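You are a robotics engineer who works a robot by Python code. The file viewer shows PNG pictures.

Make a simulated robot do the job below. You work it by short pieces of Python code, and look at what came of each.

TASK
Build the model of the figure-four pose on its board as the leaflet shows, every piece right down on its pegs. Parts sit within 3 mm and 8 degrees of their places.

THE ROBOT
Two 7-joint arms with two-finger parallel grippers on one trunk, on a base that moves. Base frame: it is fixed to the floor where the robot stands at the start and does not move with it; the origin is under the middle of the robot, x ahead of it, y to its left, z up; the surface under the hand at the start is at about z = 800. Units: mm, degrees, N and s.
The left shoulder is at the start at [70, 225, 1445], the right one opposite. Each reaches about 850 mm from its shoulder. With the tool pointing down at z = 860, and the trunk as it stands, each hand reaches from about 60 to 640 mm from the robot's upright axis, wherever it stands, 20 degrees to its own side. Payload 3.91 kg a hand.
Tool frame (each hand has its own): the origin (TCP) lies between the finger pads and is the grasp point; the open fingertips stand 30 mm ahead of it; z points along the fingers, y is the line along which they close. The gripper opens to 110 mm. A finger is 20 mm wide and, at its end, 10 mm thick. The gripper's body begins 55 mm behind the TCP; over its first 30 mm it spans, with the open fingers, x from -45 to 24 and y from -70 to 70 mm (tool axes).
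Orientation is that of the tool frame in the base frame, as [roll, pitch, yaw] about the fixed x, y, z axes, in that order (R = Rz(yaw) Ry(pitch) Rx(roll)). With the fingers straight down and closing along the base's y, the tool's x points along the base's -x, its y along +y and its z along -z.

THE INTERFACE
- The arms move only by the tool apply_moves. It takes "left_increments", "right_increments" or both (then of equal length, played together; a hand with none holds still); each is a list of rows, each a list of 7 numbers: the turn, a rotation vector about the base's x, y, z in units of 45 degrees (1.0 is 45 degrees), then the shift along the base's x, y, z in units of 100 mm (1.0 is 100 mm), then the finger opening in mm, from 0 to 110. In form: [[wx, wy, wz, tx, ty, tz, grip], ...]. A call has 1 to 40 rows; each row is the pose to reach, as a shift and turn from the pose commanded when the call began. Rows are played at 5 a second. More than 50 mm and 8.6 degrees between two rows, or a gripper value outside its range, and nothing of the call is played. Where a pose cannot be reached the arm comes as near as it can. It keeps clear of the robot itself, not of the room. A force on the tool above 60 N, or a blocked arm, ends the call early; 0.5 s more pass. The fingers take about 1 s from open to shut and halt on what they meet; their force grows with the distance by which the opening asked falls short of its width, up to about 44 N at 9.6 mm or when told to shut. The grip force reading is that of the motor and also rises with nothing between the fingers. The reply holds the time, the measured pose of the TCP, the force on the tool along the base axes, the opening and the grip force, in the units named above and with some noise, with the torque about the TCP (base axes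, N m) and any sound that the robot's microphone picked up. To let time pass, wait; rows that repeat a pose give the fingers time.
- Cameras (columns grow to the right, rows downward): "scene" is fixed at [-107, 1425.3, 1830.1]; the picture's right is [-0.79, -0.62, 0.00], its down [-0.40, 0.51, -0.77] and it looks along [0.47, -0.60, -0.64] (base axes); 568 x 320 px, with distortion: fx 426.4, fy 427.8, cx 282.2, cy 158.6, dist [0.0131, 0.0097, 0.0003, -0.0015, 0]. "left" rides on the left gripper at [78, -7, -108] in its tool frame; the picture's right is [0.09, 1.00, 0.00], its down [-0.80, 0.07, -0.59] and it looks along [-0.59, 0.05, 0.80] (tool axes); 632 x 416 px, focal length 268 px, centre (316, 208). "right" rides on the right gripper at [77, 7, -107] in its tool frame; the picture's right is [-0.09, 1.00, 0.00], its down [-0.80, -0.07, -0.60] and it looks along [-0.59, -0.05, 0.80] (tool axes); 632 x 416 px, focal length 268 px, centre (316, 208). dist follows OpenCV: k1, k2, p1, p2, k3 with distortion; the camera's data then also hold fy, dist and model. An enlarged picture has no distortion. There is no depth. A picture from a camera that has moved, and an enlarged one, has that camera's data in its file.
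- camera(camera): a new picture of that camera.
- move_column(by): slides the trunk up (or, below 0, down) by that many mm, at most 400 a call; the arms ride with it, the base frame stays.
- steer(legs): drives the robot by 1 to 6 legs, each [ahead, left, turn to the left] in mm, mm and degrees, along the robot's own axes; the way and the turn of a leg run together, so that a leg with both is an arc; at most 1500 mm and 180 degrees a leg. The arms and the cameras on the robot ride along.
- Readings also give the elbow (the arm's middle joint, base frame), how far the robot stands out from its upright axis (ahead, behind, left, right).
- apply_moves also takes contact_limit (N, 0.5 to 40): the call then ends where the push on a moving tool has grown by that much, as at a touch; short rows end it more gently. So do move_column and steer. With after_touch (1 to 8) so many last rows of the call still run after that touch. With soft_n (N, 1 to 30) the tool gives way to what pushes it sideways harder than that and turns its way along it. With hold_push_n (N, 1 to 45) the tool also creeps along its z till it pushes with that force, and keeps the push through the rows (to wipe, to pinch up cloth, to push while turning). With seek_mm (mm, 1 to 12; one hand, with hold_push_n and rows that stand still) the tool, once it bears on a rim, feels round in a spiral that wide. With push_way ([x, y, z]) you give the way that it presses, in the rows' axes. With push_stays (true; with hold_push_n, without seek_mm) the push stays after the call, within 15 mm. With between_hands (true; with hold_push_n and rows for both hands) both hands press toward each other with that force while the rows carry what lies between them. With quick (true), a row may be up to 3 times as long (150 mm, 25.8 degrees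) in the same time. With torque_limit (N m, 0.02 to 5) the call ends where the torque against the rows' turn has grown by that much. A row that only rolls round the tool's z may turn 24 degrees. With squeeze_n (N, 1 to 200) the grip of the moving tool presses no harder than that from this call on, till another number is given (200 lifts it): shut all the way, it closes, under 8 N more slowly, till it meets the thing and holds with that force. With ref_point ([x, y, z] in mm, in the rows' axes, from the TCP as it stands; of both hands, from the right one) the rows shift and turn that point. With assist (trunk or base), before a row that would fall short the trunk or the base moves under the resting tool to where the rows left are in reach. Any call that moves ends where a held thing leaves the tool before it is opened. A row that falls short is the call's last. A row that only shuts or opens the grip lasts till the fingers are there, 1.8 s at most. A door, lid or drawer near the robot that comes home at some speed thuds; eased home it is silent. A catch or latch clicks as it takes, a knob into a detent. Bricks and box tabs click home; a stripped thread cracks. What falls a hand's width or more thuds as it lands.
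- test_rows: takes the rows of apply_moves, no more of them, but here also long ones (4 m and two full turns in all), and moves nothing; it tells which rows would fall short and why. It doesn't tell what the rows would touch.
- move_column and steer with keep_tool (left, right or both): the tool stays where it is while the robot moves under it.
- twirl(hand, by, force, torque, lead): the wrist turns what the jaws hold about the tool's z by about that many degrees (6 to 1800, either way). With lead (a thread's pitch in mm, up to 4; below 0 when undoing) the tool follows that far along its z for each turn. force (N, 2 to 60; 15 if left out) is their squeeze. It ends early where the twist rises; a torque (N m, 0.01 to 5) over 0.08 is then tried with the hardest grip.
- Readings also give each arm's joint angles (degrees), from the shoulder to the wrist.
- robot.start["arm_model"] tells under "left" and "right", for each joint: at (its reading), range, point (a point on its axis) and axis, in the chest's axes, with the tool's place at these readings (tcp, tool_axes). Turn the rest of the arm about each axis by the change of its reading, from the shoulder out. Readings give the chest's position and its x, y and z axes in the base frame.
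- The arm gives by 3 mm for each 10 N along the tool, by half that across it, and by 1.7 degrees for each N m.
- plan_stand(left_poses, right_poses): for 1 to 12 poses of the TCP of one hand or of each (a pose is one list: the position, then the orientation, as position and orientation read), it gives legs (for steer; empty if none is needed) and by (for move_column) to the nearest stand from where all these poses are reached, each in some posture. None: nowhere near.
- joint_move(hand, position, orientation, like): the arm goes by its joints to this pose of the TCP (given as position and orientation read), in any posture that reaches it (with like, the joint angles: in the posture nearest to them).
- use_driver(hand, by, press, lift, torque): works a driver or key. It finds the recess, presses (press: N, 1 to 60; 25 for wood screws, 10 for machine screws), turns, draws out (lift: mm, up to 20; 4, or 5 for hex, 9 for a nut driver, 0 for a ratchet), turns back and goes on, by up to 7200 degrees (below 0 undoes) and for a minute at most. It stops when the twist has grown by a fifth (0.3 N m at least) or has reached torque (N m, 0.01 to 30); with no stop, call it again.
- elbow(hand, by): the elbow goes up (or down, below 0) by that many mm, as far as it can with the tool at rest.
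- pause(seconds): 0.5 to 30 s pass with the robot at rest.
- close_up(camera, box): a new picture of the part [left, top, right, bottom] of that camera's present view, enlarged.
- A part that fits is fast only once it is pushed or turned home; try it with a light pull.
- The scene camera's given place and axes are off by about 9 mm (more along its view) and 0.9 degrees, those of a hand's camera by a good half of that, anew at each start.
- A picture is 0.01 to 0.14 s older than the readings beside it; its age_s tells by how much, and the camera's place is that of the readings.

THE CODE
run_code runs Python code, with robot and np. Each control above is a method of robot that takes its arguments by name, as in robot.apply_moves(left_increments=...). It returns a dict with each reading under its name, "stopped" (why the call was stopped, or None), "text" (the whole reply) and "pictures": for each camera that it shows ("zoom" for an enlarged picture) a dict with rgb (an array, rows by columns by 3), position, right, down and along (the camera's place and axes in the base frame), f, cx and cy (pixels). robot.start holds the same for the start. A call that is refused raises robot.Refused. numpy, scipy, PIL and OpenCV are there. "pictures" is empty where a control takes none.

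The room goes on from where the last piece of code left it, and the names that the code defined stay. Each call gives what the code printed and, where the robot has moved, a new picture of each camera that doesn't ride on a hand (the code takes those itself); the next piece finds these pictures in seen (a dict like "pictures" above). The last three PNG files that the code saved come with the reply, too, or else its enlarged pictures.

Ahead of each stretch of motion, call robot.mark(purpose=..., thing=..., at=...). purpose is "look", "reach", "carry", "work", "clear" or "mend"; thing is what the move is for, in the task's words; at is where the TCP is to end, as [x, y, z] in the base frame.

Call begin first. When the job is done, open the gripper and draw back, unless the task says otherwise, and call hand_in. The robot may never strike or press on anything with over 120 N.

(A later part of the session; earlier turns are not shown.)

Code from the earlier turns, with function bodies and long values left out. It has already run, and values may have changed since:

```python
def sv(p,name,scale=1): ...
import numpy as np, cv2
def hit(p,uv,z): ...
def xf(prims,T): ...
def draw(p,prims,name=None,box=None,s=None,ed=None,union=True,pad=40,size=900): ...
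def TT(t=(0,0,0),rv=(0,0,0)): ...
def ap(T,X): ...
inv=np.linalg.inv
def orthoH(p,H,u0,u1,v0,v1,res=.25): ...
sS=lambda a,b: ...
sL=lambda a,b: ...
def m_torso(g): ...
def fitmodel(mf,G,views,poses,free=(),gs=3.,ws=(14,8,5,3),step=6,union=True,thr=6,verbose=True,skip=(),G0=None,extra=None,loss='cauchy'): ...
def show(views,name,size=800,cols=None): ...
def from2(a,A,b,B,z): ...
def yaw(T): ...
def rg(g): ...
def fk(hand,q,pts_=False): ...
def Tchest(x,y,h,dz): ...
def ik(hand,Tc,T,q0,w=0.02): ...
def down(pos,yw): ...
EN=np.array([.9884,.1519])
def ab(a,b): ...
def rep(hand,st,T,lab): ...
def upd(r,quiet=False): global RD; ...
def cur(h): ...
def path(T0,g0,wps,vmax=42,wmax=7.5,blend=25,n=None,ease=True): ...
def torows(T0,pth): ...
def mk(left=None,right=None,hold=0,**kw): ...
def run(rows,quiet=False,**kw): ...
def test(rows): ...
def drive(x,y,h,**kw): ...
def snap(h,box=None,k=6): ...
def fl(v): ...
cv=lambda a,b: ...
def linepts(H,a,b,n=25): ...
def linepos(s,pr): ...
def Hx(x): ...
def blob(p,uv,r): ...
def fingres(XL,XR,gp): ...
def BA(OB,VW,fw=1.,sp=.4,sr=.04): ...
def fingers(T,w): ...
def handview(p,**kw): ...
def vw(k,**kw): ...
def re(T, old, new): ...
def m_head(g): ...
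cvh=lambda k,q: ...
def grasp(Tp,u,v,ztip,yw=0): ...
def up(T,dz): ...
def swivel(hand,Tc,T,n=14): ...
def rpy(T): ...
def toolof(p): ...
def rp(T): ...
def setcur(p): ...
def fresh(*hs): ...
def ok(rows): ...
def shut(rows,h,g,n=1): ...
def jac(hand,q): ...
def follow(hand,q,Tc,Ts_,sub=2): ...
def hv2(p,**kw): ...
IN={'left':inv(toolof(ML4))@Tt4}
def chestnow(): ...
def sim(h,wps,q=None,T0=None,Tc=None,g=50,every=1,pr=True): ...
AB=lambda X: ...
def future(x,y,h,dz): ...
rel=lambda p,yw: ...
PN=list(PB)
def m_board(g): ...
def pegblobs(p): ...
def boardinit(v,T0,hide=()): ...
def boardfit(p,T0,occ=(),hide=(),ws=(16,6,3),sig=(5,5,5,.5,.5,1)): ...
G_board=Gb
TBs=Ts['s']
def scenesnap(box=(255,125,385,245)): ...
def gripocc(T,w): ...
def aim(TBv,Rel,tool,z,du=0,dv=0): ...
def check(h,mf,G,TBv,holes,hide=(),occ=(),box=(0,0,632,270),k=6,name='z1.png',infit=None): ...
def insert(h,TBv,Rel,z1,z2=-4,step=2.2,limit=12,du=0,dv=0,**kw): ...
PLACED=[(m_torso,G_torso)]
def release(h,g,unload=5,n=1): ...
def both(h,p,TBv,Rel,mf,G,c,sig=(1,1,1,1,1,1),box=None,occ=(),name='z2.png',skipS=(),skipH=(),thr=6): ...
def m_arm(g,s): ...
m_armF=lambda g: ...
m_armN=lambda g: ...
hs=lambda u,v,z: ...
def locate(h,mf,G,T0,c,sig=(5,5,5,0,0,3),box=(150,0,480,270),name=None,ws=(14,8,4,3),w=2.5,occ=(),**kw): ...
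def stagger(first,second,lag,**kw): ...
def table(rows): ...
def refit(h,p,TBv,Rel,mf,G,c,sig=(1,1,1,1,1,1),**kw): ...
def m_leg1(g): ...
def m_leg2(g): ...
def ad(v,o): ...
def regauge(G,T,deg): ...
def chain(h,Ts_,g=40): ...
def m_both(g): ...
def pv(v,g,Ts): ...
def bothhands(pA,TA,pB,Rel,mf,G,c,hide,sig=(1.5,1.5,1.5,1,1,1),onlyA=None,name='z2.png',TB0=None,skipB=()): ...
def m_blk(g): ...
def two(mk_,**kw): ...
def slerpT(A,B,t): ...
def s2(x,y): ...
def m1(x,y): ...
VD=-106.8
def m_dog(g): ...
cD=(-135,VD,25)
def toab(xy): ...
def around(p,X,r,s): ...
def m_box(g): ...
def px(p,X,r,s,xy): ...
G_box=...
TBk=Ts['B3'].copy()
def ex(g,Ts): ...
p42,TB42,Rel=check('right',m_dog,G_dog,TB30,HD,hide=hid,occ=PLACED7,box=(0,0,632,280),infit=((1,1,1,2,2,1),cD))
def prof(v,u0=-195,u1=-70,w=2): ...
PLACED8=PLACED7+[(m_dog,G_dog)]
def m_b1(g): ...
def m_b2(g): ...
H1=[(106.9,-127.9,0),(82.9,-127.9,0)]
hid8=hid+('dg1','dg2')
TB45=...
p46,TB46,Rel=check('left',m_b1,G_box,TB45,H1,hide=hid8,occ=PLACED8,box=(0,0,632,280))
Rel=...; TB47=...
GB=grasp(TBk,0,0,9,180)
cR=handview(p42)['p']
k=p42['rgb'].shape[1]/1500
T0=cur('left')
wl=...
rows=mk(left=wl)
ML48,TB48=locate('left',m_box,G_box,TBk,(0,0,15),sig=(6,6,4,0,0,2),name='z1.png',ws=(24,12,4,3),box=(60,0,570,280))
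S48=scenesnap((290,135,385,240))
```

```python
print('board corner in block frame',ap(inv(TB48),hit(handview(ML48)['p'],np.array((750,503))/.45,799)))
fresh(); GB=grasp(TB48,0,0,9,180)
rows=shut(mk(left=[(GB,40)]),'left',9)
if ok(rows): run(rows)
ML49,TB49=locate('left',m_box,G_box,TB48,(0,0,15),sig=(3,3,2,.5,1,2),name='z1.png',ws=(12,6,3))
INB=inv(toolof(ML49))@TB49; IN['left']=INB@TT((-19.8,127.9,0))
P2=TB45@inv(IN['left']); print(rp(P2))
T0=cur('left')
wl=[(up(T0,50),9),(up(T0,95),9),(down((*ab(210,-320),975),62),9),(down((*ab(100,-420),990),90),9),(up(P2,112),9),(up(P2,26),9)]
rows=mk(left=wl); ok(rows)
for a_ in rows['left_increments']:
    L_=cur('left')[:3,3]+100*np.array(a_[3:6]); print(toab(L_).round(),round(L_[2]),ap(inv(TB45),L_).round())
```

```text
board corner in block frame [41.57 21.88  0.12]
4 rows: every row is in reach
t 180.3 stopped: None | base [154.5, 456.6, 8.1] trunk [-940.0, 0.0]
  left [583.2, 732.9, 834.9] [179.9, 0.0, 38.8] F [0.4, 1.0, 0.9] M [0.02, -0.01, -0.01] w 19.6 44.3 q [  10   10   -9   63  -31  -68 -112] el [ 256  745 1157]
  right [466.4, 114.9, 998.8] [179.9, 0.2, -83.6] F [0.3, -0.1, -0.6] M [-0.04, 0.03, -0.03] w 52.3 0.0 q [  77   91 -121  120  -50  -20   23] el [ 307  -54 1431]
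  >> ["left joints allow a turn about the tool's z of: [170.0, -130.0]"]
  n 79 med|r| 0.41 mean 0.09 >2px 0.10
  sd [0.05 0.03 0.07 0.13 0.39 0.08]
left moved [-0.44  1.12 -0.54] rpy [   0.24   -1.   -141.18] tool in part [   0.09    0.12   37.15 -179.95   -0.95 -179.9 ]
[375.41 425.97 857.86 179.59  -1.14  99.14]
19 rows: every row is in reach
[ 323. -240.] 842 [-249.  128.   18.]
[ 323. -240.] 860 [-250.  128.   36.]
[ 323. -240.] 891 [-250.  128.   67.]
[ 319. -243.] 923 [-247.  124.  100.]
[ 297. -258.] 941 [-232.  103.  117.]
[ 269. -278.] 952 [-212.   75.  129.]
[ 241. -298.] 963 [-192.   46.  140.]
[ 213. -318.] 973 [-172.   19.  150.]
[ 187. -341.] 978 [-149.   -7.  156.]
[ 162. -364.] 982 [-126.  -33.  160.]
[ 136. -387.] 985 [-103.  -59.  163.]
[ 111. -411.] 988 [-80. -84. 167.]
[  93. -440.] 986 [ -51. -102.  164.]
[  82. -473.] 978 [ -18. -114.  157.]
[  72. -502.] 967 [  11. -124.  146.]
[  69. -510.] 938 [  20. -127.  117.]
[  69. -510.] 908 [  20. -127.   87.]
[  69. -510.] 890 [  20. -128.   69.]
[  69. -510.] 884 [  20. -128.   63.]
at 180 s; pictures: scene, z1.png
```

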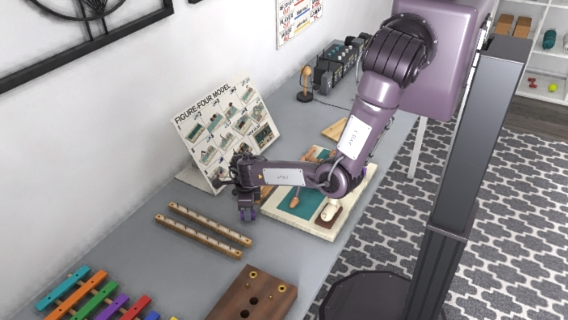

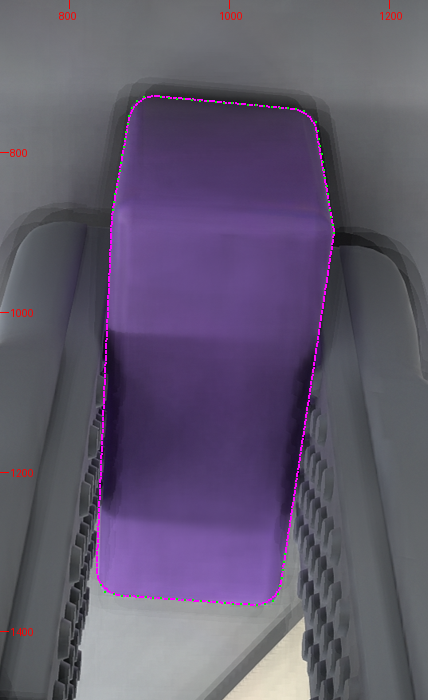

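```python
v=handview(ML49,pose='a',step=10,w=2.5); _,T_=fitmodel(m_box,G_box,[v],dict(a=dict(T=TB48,sig=(3,3,2,.2,.1,2),c=(0,0,15))),ws=(12,6,3))
INB=inv(toolof(ML49))@T_['a']; print(rp(inv(INB))); IN['left']=INB@TT((-19.8,127.9,0))
P2=TB45@inv(IN['left']); fresh(); T0=cur('left')
wl=[(up(T0,50),9),(up(T0,95),9),(down((*ab(210,-320),975),62),9),(down((*ab(100,-420),990),90),9),(up(P2,112),9),(up(P2,28),9)]
rows=mk(left=wl)
robot.mark(purpose='carry',thing='purple block',at=fl(P2[:3,3]))
if ok(rows): run(rows)
PLACED9=PLACED8+[(m_b1,G_box)]; hid9=hid8+('bk1a','bk1b'); H2=[(31.8,-127.9,0),(7.7,-127.9,0)]
p50,TB50,Rel=check('left',m_b2,G_box,TB45,H2,hide=hid9,occ=PLACED9,box=(0,0,632,280),infit=((1,1,1,.3,.3,1),(19.8,-127.9,15)))
print(rp(TB50))
```

```text
n 80 med|r| 0.57 mean 0.30 >2px 0.11
  sd [0.04 0.03 0.07 0.12 0.1  0.08]
[  -0.38    0.06   37.17  179.96    0.01 -179.93]
19 rows: every row is in reach
t 184.5 stopped: None | base [154.5, 456.6, 8.1] trunk [-940.0, 0.0]
  left [372.1, 424.9, 885.4] [179.5, -0.2, 98.8] F [-0.7, -0.9, -0.8] M [0.01, -0.01, -0.01] w 19.3 43.7 q [ -3  10 -64  92 -10 -81 -15] el [ 186  723 1144]
  right [466.3, 114.7, 998.8] [179.9, 0.3, -83.6] F [-0.9, -0.3, -0.3] M [-0.01, 0.0, -0.02] w 52.3 0.1 q [  78   91 -121  120  -50  -20   23] el [ 305  -54 1432]
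  >> ["left joints allow a turn about the tool's z of: [280.0, -160.0]"]
  n 57 med|r| 0.34 mean 0.11 >2px 0.12
  sd [0.05 0.03 0.07 0.13 0.26 0.09]
in-hand change [-0.07  0.02  0.29  0.08 -0.07  0.03]
  n 93 med|r| 0.04 mean 0.01 >2px 0.00
  sd [0.07 0.05 0.17 0.04 0.08 0.05]
part in board [ 2.4  -0.42 28.13  0.11  0.   -0.2 ] 
 hole offsets [array([ 1.96, -0.52, 27.88]), array([ 1.96, -0.44, 27.88])]
[498.55 466.34 823.21   0.35   0.2  -81.04]
at 184 s; pictures: scene, z1.png
```

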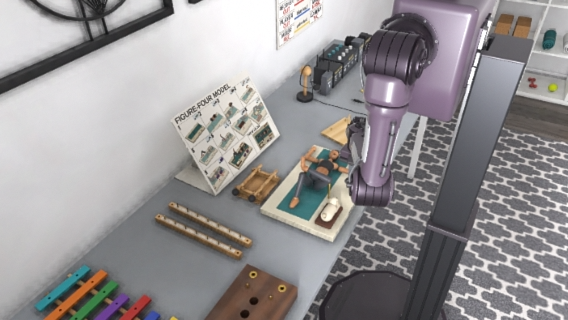

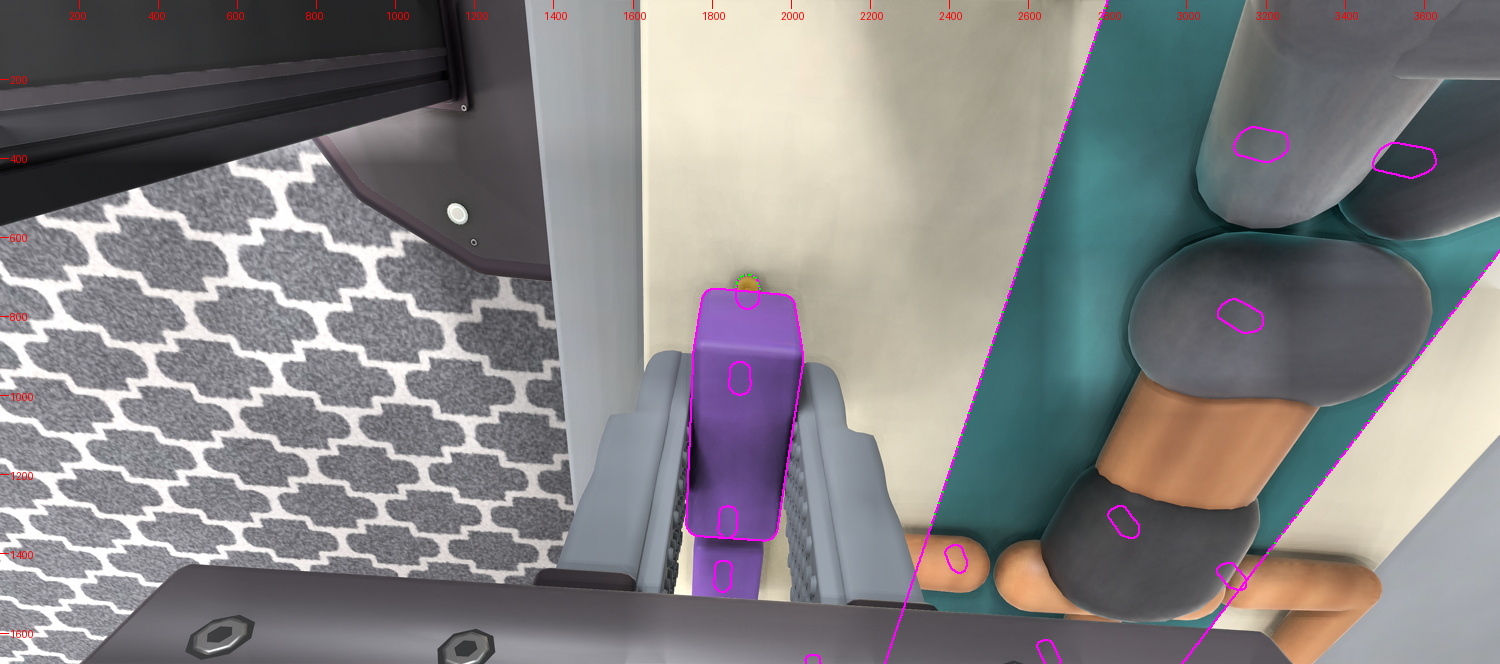

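```python
mT,gT=PLACED[0]; print(mT.__name__)
def occs(p,TBv,skip=(0,)):
    oc=xf(m_b2(G_box),toolof(p)@IN['left'])
    for i,(m_,g_) in enumerate(PLACED9):
        if i not in skip: oc=oc+xf(m_(g_),TBv)
    return oc
def torsoref(p,TBv,RT,sig):
    v=handview(p,pose='a',step=14,w=1.5); v['occ']=v['occ']+occs(p,TBv)
    _,T_=fitmodel(mT,gT,[v],dict(a=dict(T=TBv@RT,sig=sig,c=(50,0,15))),ws=(12,6,3)); return T_['a'],v
Tt,v=torsoref(p50,TB50,np.eye(4),(2,2,.3,.1,.1,.5)); RT=inv(TB50)@Tt; print('torso in board',rp(RT))
A=aim(TB50,Rel,cur('left'),13.5)
rows=mk(left=[(A,9)],n=2,hold=1)
if ok(rows): run(rows)
p51,TB51,Rel=check('left',m_b2,G_box,TB50,H2,hide=hid9,occ=PLACED9,box=(0,0,632,280))
Tt,v=torsoref(p51,TB51,RT,(3,.3,.3,.1,.1,.1)); TB51b=Tt@inv(RT); Relb=inv(TB51b)@toolof(p51)@IN['left']; print(rp(TB51),rp(TB51b),[(ap(Relb,q)-q).round(2) for q in np.array(H2)])
draw(v['p'],v['prims'],'z2.png',ed=v['ed'])
```

```text
m_torso
  n 165 med|r| 0.67 mean 0.13 >2px 0.15
  sd [0.02 0.08 0.1  0.09 0.06 0.05]
torso in board [-0.54  0.26  0.02  0.27  0.18 -0.06]
3 rows: every row is in reach
t 185.1 stopped: None | base [154.5, 456.6, 8.1] trunk [-940.0, 0.0]
  left [375.4, 427.2, 870.9] [179.6, -0.3, 98.8] F [0.5, -0.3, -0.6] M [0.05, 0.01, -0.07] w 19.3 44.0 q [ -2  10 -64  89 -10 -78 -15] el [ 186  722 1148]
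  right [466.4, 114.8, 998.8] [179.9, 0.2, -83.6] F [0.3, 0.2, 0.6] M [0.0, -0.03, -0.01] w 52.3 0.0 q [  78   91 -121  120  -50  -20   23] el [ 305  -54 1432]
  >> ["left joints allow a turn about the tool's z of: [280.0, -150.0]"]
  n 112 med|r| 0.07 mean 0.03 >2px 0.00
  sd [0.05 0.47 1.34 0.31 0.06 0.04]
part in board [-0.03  1.47 13.05  0.01 -0.01 -0.24] 
 hole offsets [array([-0.56,  1.34, 13.03]), array([-0.56,  1.44, 13.02])]
  n 165 med|r| 0.77 mean 0.05 >2px 0.12
  sd [0.02 0.07 0.07 0.08 0.05 0.05]
[498.77 466.67 822.35   0.45   0.25 -80.92] [498.74 466.44 822.45   0.69   0.3  -80.88] [array([-0.9 ,  1.43, 13.48]), array([-0.9 ,  1.55, 13.46])]
at 185 s; pictures: scene, z1.png, z2.png
```

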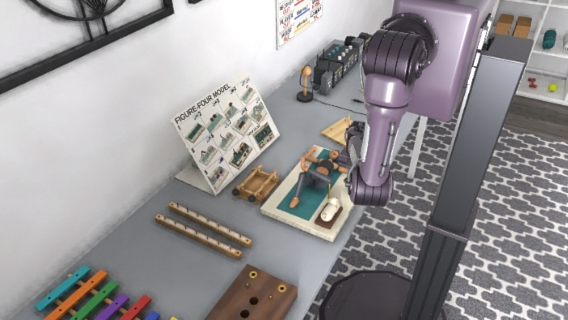

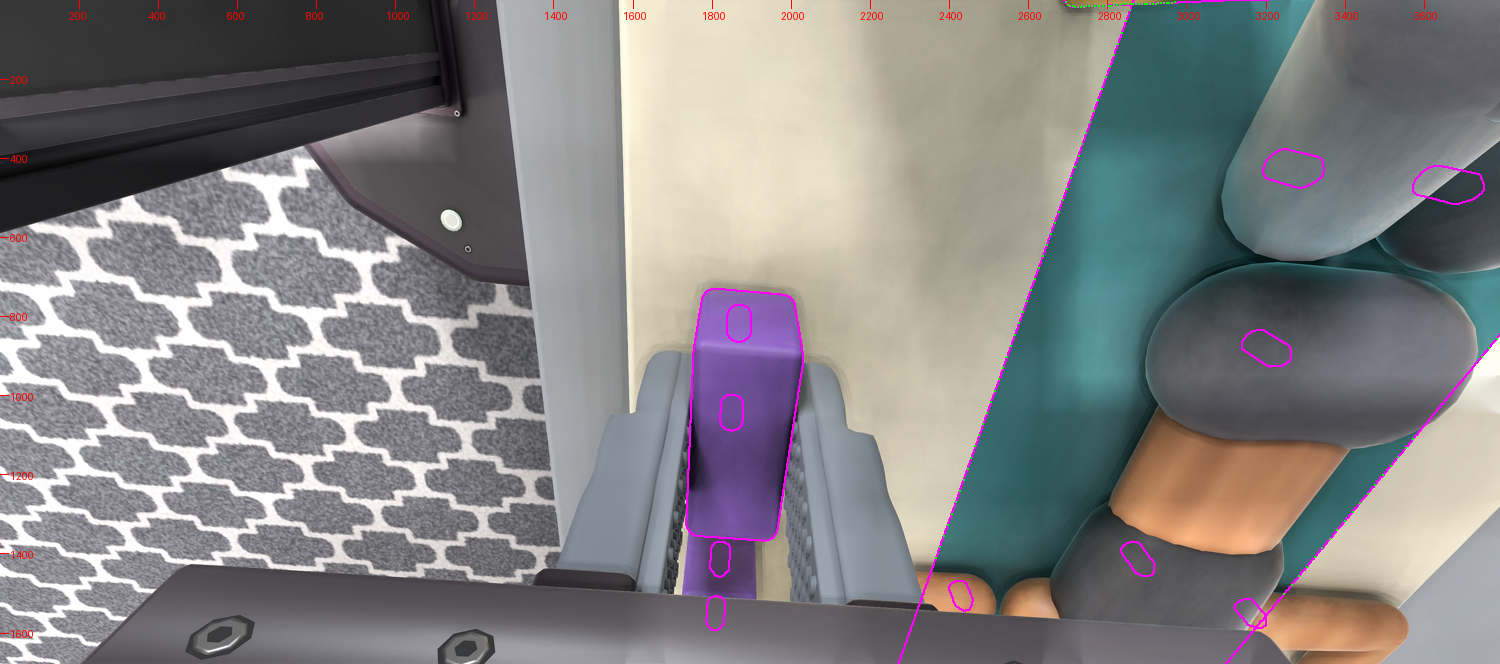

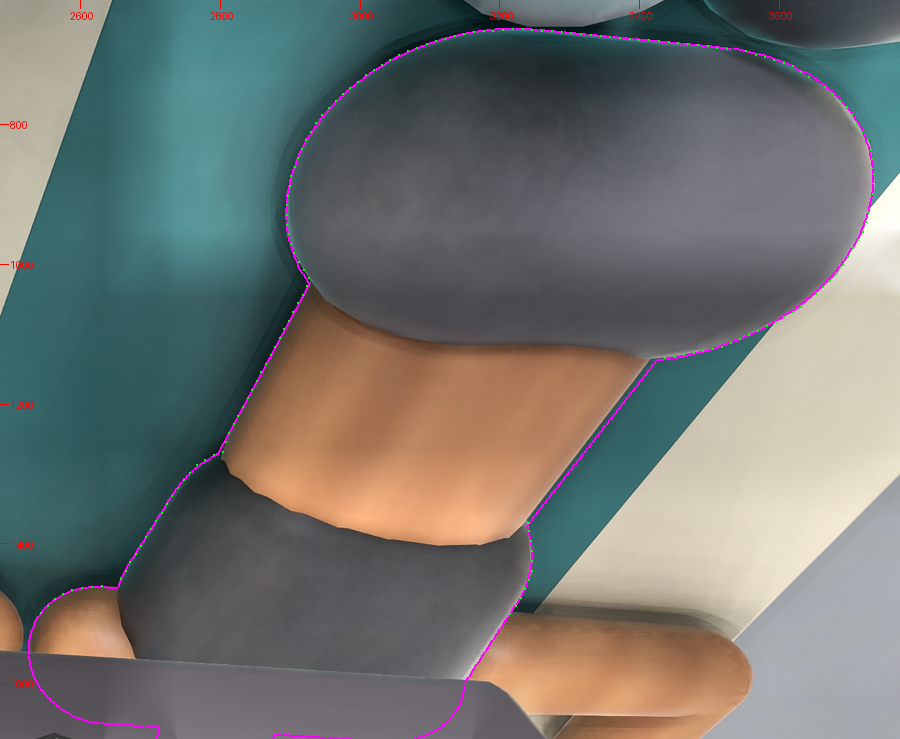

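```python
robot.mark(purpose='work',thing='purple block',at=fl(aim(TB51,Rel,cur('left'),0)[:3,3]))
insert('left',TB51,Rel,12.8,-5,step=2.2,limit=10,du=.1,dv=.1)
p52,TB52,Rel=check('left',m_b2,G_box,TB51,H2,hide=hid9+('bk2a','bk2b'),occ=PLACED9,box=(0,0,632,280),infit=((1,1,1,.3,.3,1),(19.8,-127.9,15)))
Tt,v=torsoref(p52,TB51,RT,(3,2,2,.2,.2,.3)); TB52b=Tt@inv(RT); Relb=inv(TB52b)@toolof(p52)@IN['left']; print(rp(TB52),rp(TB52b),[(ap(Relb,q)-q).round(2) for q in np.array(H2)])
```

```text
t 187.6 stopped: stopped in row 9 (left hand): the force on the tool changed by as much as was asked; the commanded pose now lies on the row's line, as far along as the tool got | base [154.5, 456.7, 8.1] trunk [-940.0, 0.0]
  left [374.1, 427.5, 859.2] [179.9, -0.2, 99.2] F [-0.6, -0.2, 0.0] M [0.01, 0.04, -0.01] w 19.3 44.2 q [ -2  10 -64  86 -10 -77 -15] el [ 188  721 1144]
  right [466.2, 114.8, 998.8] [179.9, 0.3, -83.6] F [-0.2, -1.2, -0.5] M [0.03, 0.03, -0.03] w 52.3 0.0 q [  78   91 -121  120  -50  -20   23] el [ 308  -53 1430]
  >> ["left joints allow a turn about the tool's z of: [270.0, -140.0]", "stopped in row 9 (left hand): the force on the tool changed by as much as was asked; the commanded pose now lies on the row's line, as far along as the tool got"]
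  n 57 med|r| 0.39 mean 0.11 >2px 0.14
  sd [0.05 0.03 0.07 0.14 0.27 0.09]
in-hand change [-0.02  0.02  0.11  0.06 -0.13  0.03]
  n 103 med|r| 0.06 mean -0.00 >2px 0.00
  sd [0.06 0.6  1.57 0.36 0.07 0.04]
part in board [-0.35  0.21  0.2  -0.3  -0.05  0.04] 
 hole offsets [array([-0.27,  0.23,  0.9 ]), array([-0.27,  0.22,  0.88])]
  n 135 med|r| 0.56 mean 0.02 >2px 0.19
  sd [0.04 0.12 0.13 0.13 0.08 0.07]
[497.81 466.67 821.49   0.44   0.24 -80.98] [498.09 466.34 821.02   0.63   0.3  -80.9 ] [array([-0.82, -0.03,  1.83]), array([-0.82, -0.01,  1.78])]
at 188 s; pictures: scene, z1.png
```

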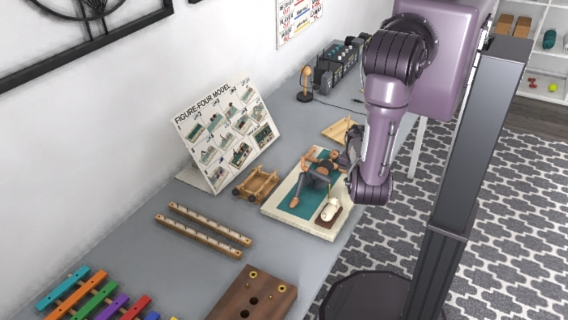

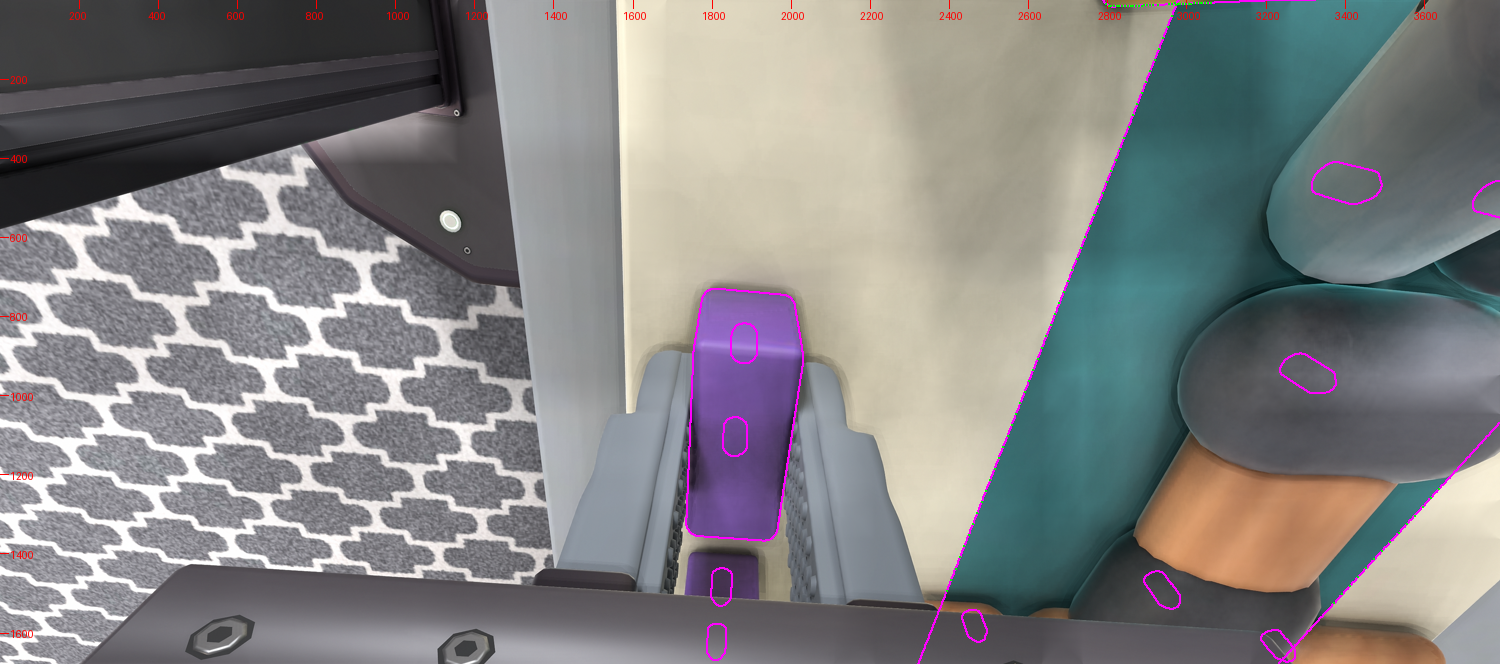

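```python
fresh(); T0=cur('left'); L1=up(T0,135)
robot.mark(purpose='clear',thing='purple block',at=fl(L1[:3,3]))
release('left',32,unload=0)
fresh(); T0=cur('left')
rows=mk(left=[(up(T0,45),34),(L1,70)])
if ok(rows): run(rows)
fresh()
ML53=snap('left',(0,0,632,280)); sv(ML53,'z1.png',.48)
MR53=snap('right',(0,0,632,280)); sv(MR53,'z2.png',.4)
```

```text
6 rows: every row is in reach
t 190.8 stopped: None | base [154.5, 456.6, 8.1] trunk [-940.0, 0.0]
  left [370.5, 424.6, 993.4] [179.6, -0.3, 99.1] F [0.3, 0.0, -0.7] M [-0.01, -0.01, -0.03] w 70.2 0.0 q [ -4  12 -66 110   4 -98 -26] el [ 175  730 1148]
  right [465.1, 113.6, 997.9] [179.9, 0.3, -83.6] F [-0.4, 0.4, 0.6] M [0.0, 0.01, -0.02] w 52.3 0.1 q [  77   91 -121  120  -50  -20   23] el [ 306  -53 1432]
  >> ["left joints allow a turn about the tool's z of: [190.0, 0.0]"]
at 191 s; pictures: scene, z1.png, z2.png
```

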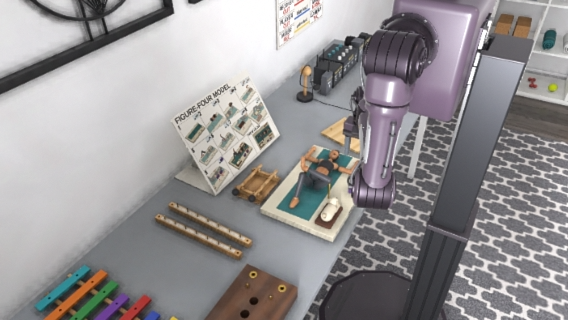

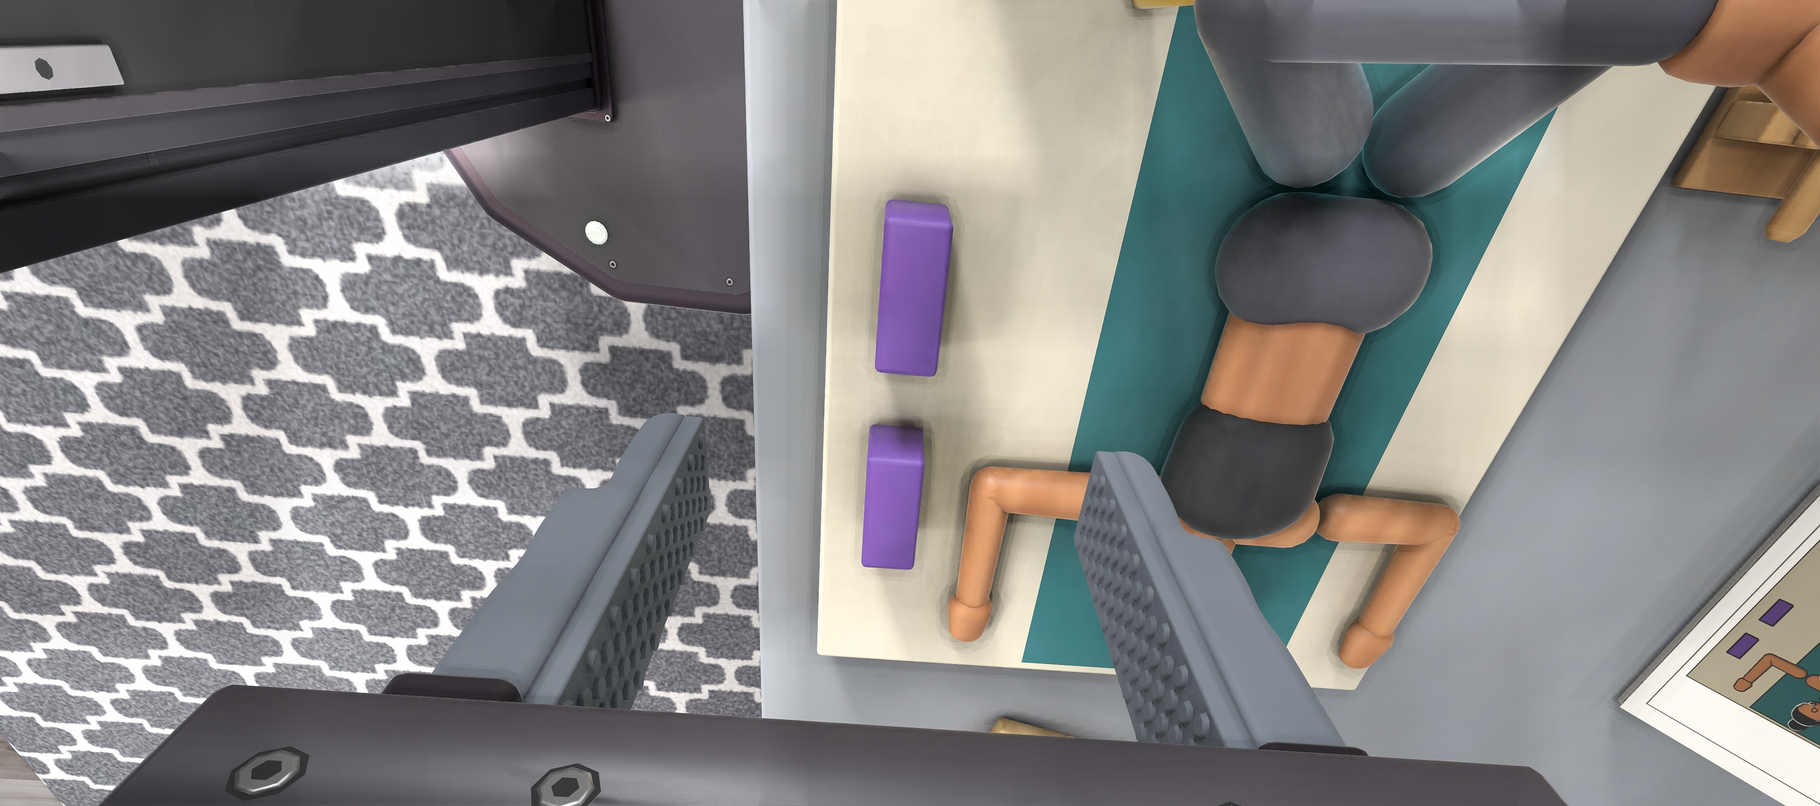

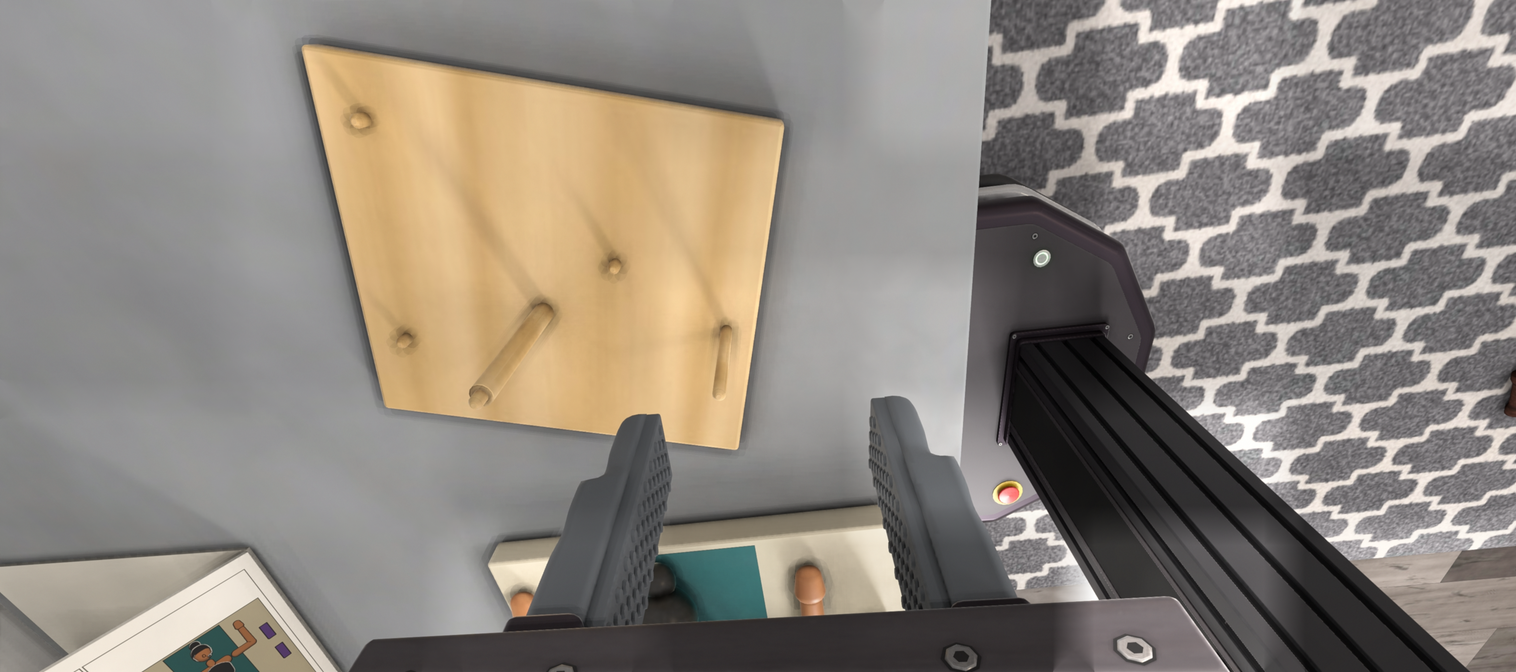

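```python
PL=PLACED9+[(m_b2,G_box)]
names=['torso','head','arm1','arm2','bent leg','crossed leg','blanket','dog','block A','block B']; print([m.__name__ for m,g in PL])
hidall=hid9+('bk2a','bk2b')
S53=scenesnap((255,135,385,245))
def allocc(TBv,skip=()):
    oc=[]
    for i,(m_,g_) in enumerate(PL):
        if i not in skip: oc=oc+xf(m_(g_),TBv)
    return oc
TBl,vl=boardfit(ML53,TB50,occ=allocc(TB50),hide=hidall); print(rp(TBl))
mask=np.zeros(S53['rgb'].shape[:2],bool); mask[:,int((349-255)*6):]=True; mask[:int((212-135)*6),int((343-255)*6):]=True; S53['mask']=mask
vs=dict(p=S53,pose='a',step=4,sig=.3,w=.3,skip=[k+1 for k,n in enumerate(PN) if n in hidall],occ=allocc(TBs))
_,T_=fitmodel(m_board,G_board,[vs],dict(a=dict(T=TBs,sig=(3,3,.1,.05,.05,1),c=(0,0,0))),ws=(12,8,5),union=False); TBs2=T_['a']; print(rp(TBs2),rp(TBs))
a=draw(S53,allocc(TBs2)+xf(m_board(G_board)[:1],TBs2),'z1.png',box=(0,0,780,660),s=2.2,union=False)
b=draw(vl['p'],allocc(TBl)+xf(m_board(G_board)[:1],TBl),'z2.png',box=(1600,0,3792,1600),s=.8,union=False)
```

```text
['m_torso', 'm_head', '<lambda>', '<lambda>', 'm_leg1', 'm_leg2', 'm_blk', 'm_dog', 'm_b1', 'm_b2']
  n 101 med|r| 0.06 mean 0.02 >2px 0.00
  sd [0.04 0.08 0.37 0.08 0.06 0.03]
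[498.58 466.79 822.48   0.44   0.34 -80.96]
  n 258 med|r| 0.03 mean 0.00 >2px 0.00
  sd [0.1  0.05 0.1  0.02 0.01 0.01]
[496.22 469.56 823.19  -0.03   0.11 -81.  ] [496.29 469.32 823.12  -0.05   0.1  -81.  ]
at 191 s; pictures: z1.png, z2.png
```

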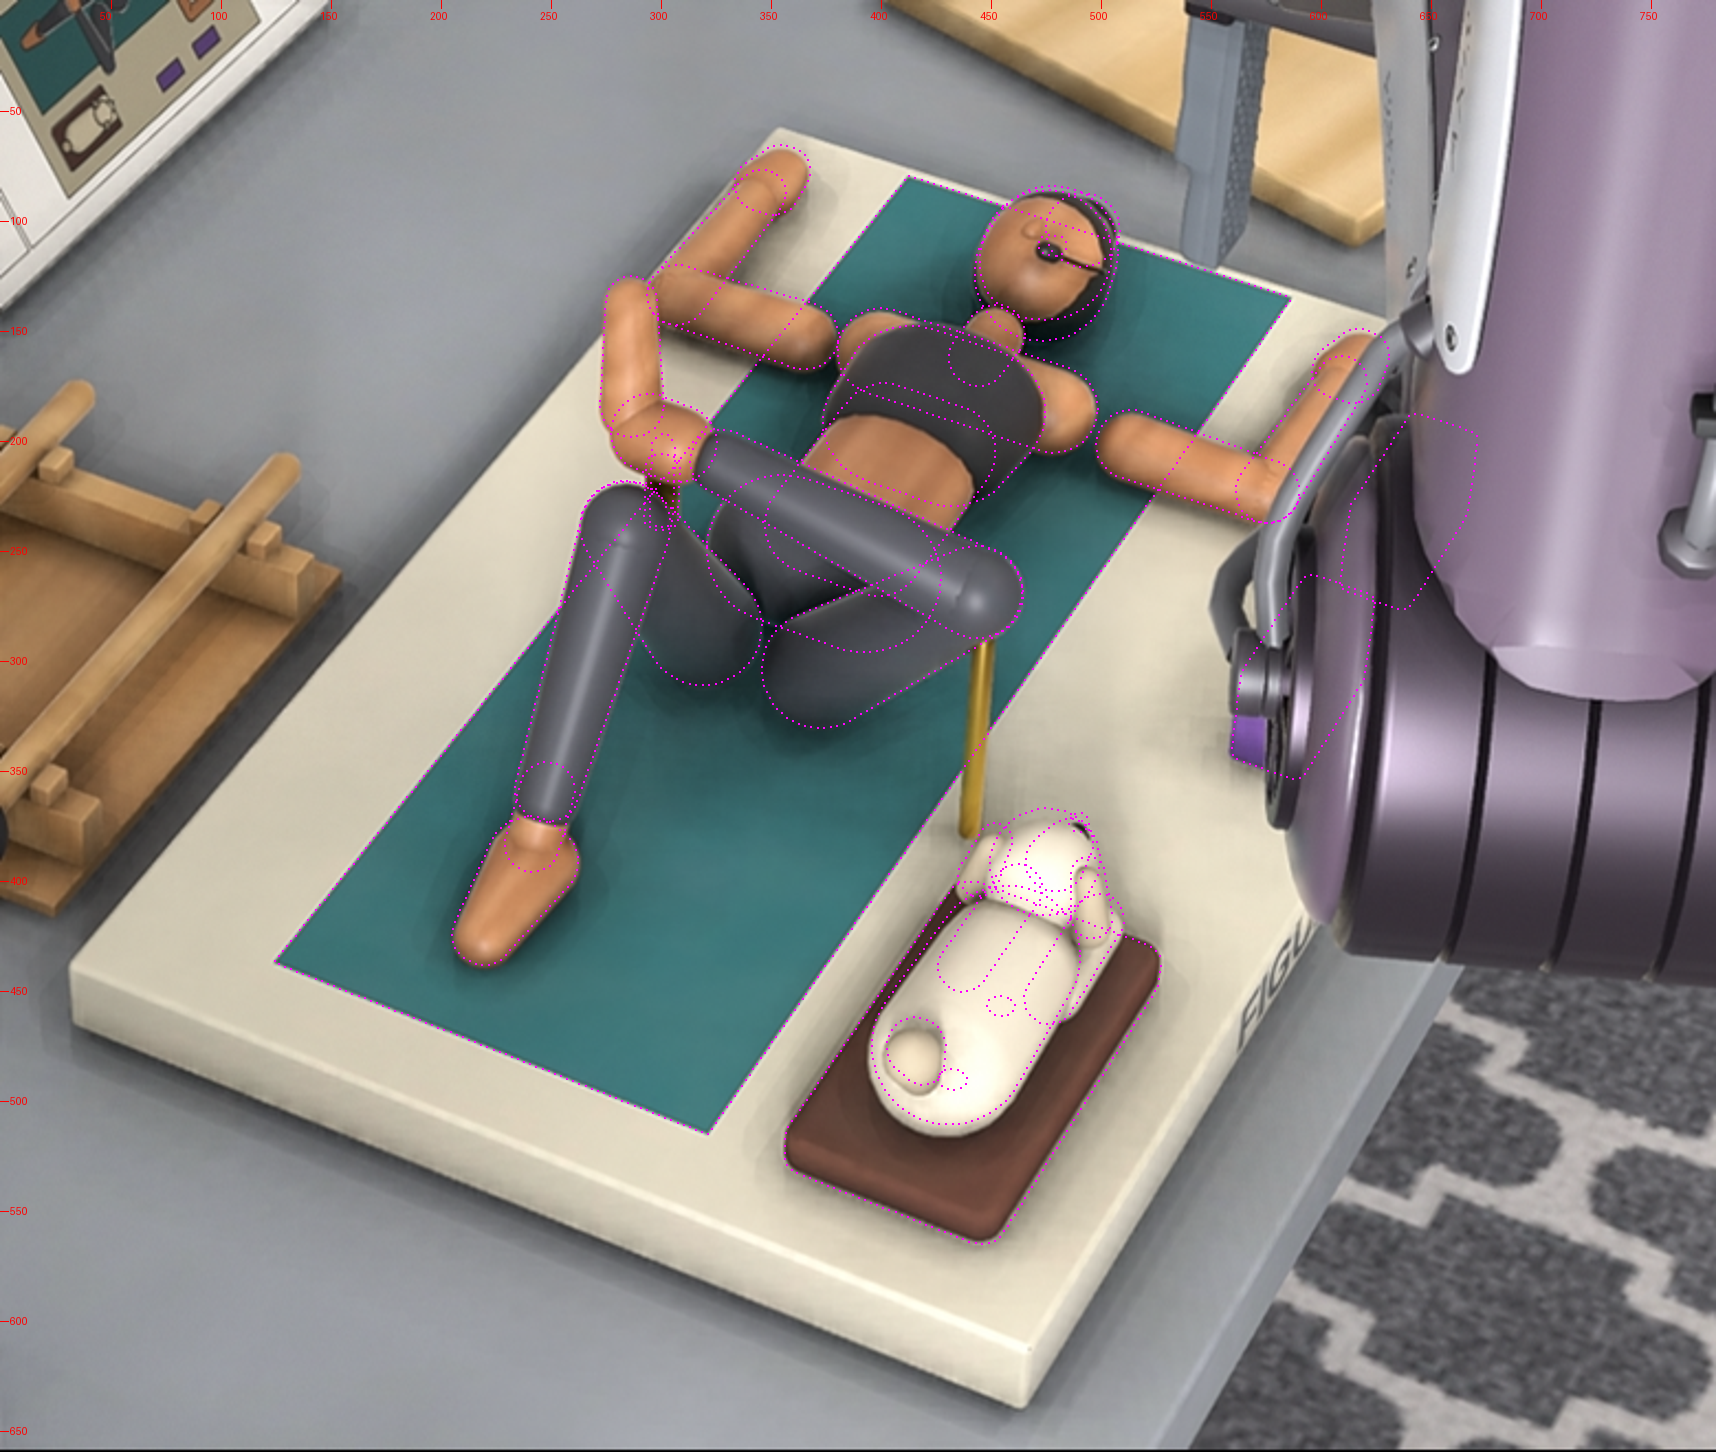

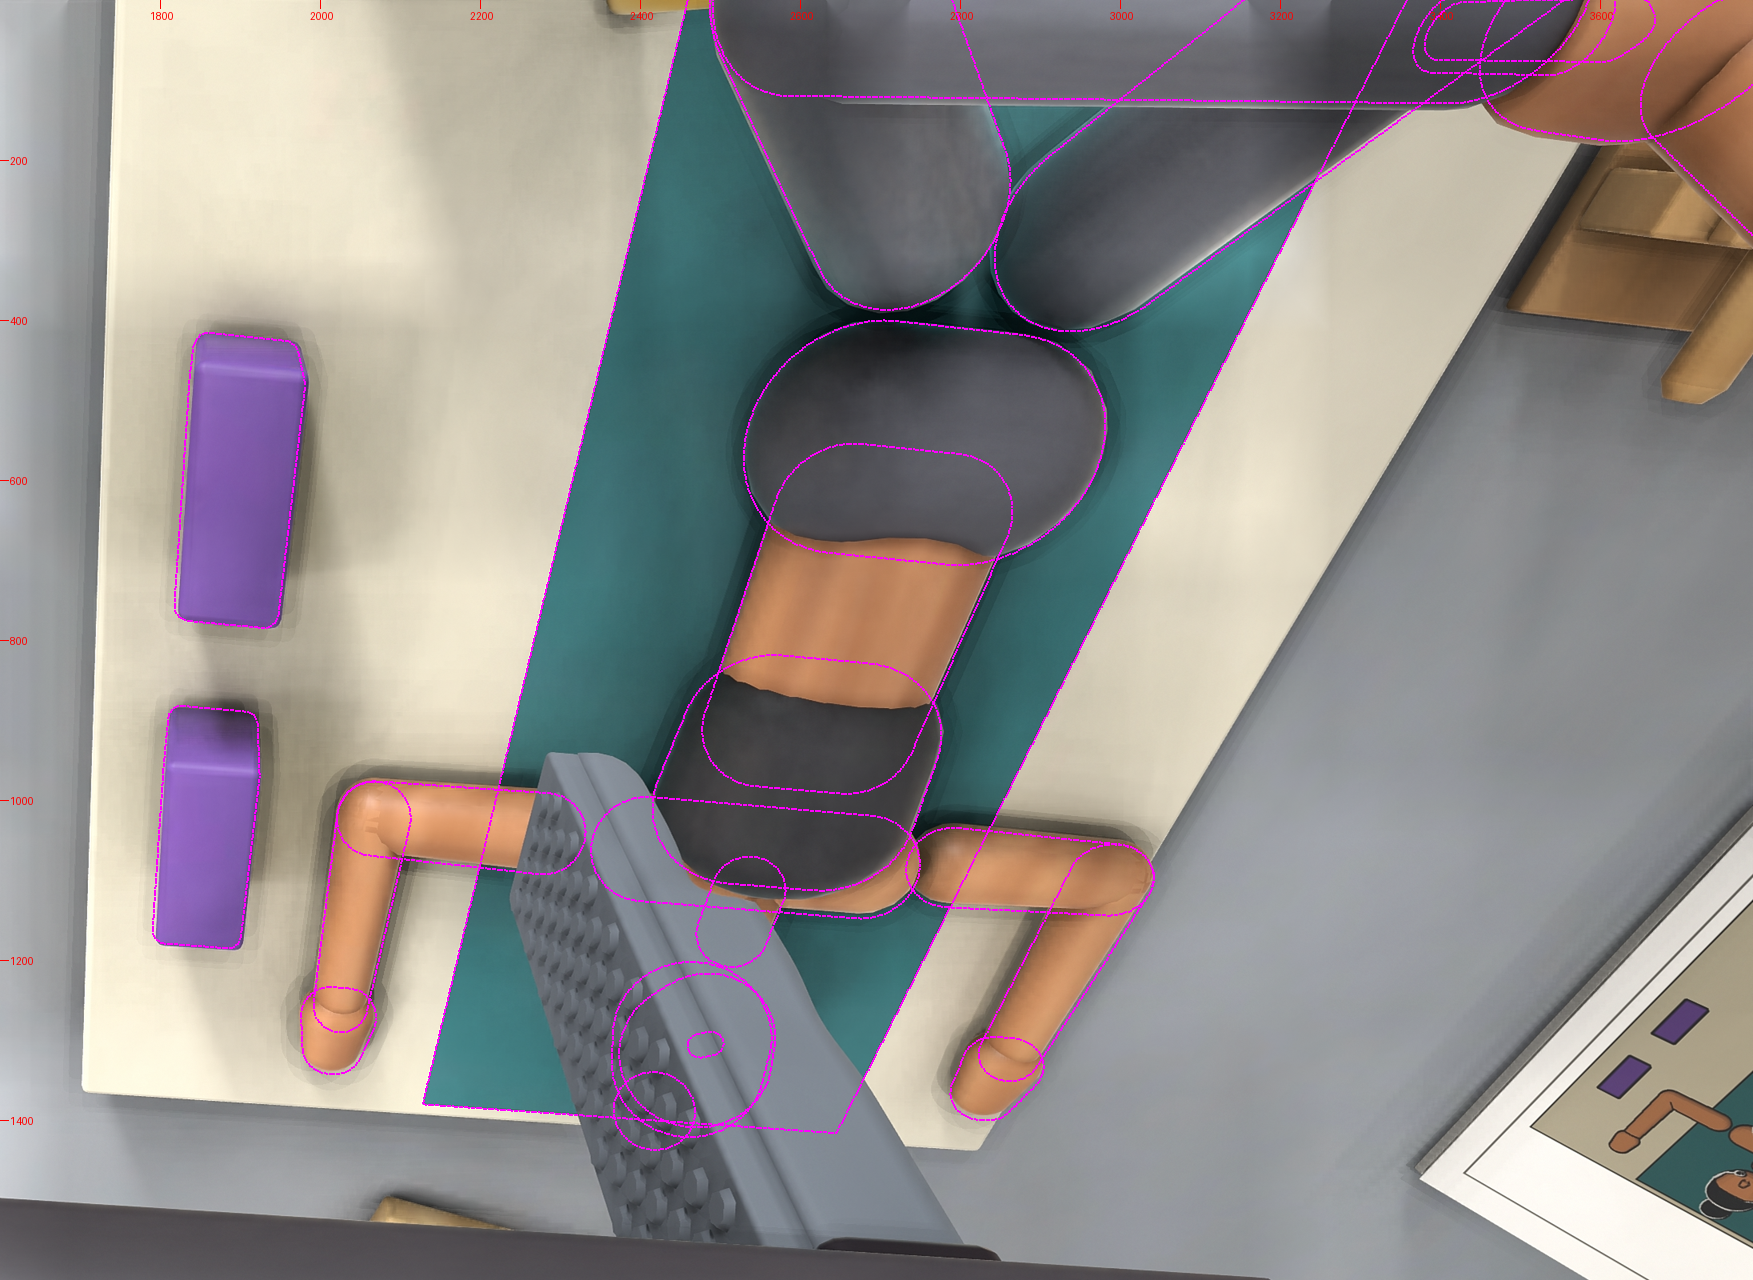

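```python
Lc=cur('left')[:3,3]+np.r_[-180*EN,0]
robot.mark(purpose='clear',thing='figure-four model',at=fl(Lc))
upd(robot.steer(legs=[[-180.,0.,0.]]))
S54=scenesnap((255,135,385,245)); sv(S54,'z1.png',2)
vs=dict(p=S54,pose='a',step=4,sig=.3,w=.3,skip=[k+1 for k,n in enumerate(PN) if n in hidall],occ=allocc(TBs))
_,T_=fitmodel(m_board,G_board,[vs],dict(a=dict(T=TBs,sig=(3,3,.1,.05,.05,1),c=(0,0,0))),ws=(12,8,5),union=False); TBs2=T_['a']; print(rp(TBs2))
cen=[(50,0,15),(150,0,15),None,None,(-90,17,40),(-55,-30,60),(-135.3,VD,5),cD,(94.9,-127.9,15),(19.8,-127.9,15)]
for i,(m_,g_) in enumerate(PL):
    c=cen[i] if cen[i] is not None else np.mean([it[1] for pr in m_(g_) for it in pr if it[0]=='s'],0)
    mm=(lambda g:m_blk(g)[:1]) if i==6 else m_
    sk=(i,6) if i==7 else (i,)
    V=[dict(p=S54,pose='a',pre=TBs2,step=3,sig=.3,w=.3,occ=allocc(TBs2,sk))]
    if i in(0,2,3,4,5,8,9):
        v=handview(ML53,pose='a',pre=TBl,step=10,w=1.5); v['occ']=v['occ']+allocc(TBl,sk); V.append(v)
    sg=(3,3,3,1,1,2) if len(V)>1 else (.6,.6,3,.5,.5,2)
    _,T_=fitmodel(mm,g_,V,dict(a=dict(T=np.eye(4),sig=sg,c=c)),ws=(14,8,5,3),verbose=False); T=T_['a']
    print(f'{names[i]:12s}',(ap(T,c)-np.array(c)).round(1),rp(T)[3:].round(1),[sum(len(e) for k,e in v['ed']) for v in V])
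```

```text
t 192.5 stopped: None | base [-21.2, 432.1, 7.9] trunk [-940.0, 0.0]
  left [200.5, 401.5, 992.3] [179.8, -0.4, 99.5] F [0.0, -0.2, 0.0] M [-0.02, 0.01, 0.03] w 70.2 0.0 q [ -4  12 -66 110   4 -98 -26] el [   2  704 1150]
  right [297.1, 91.0, 996.9] [179.8, 0.2, -83.4] F [-0.3, 0.0, -0.1] M [-0.03, -0.01, 0.01] w 52.3 0.0 q [  78   90 -121  120  -50  -20   24] el [ 137  -77 1431]
  n 294 med|r| 0.04 mean 0.02 >2px 0.00
  sd [0.1  0.04 0.09 0.02 0.01 0.01]
[496.2  469.53 823.22  -0.04   0.1  -81.  ]
torso        [-0.3  0.1 -0.5] [-0.1  0.9  0.3] [75, 169]
head         [-0.2  0.9 -1.6] [-0.1  0.3  0.7] [32]
arm1         [-0.9  0.2 -1. ] [-0.2  0.2  0.1] [83, 106]
arm2         [-0.5 -0.3 -0.9] [-0.2  0.2 -0.2] [99, 95]
bent leg     [ 0.2 -0.1 -0.9] [-0.3  0.3  0.1] [125, 83]
crossed leg  [ 0.7  0.4 -0.9] [-0.1 -0.   0.2] [98, 132]
blanket      [ 2.   1.  -1.8] [-1.6 -0.1 -0.1] [138]
dog          [-0.6  0.2 -3.6] [ 0.  -0.4 -0.5] [117]
block A      [ 0.6  0.5 -0.5] [-0.1 -0.1  0.4] [70, 77]
block B      [ 0.1  0.7 -0.4] [-0.2  0.3  0. ] [74, 94]
at 193 s; pictures: scene, z1.png
```

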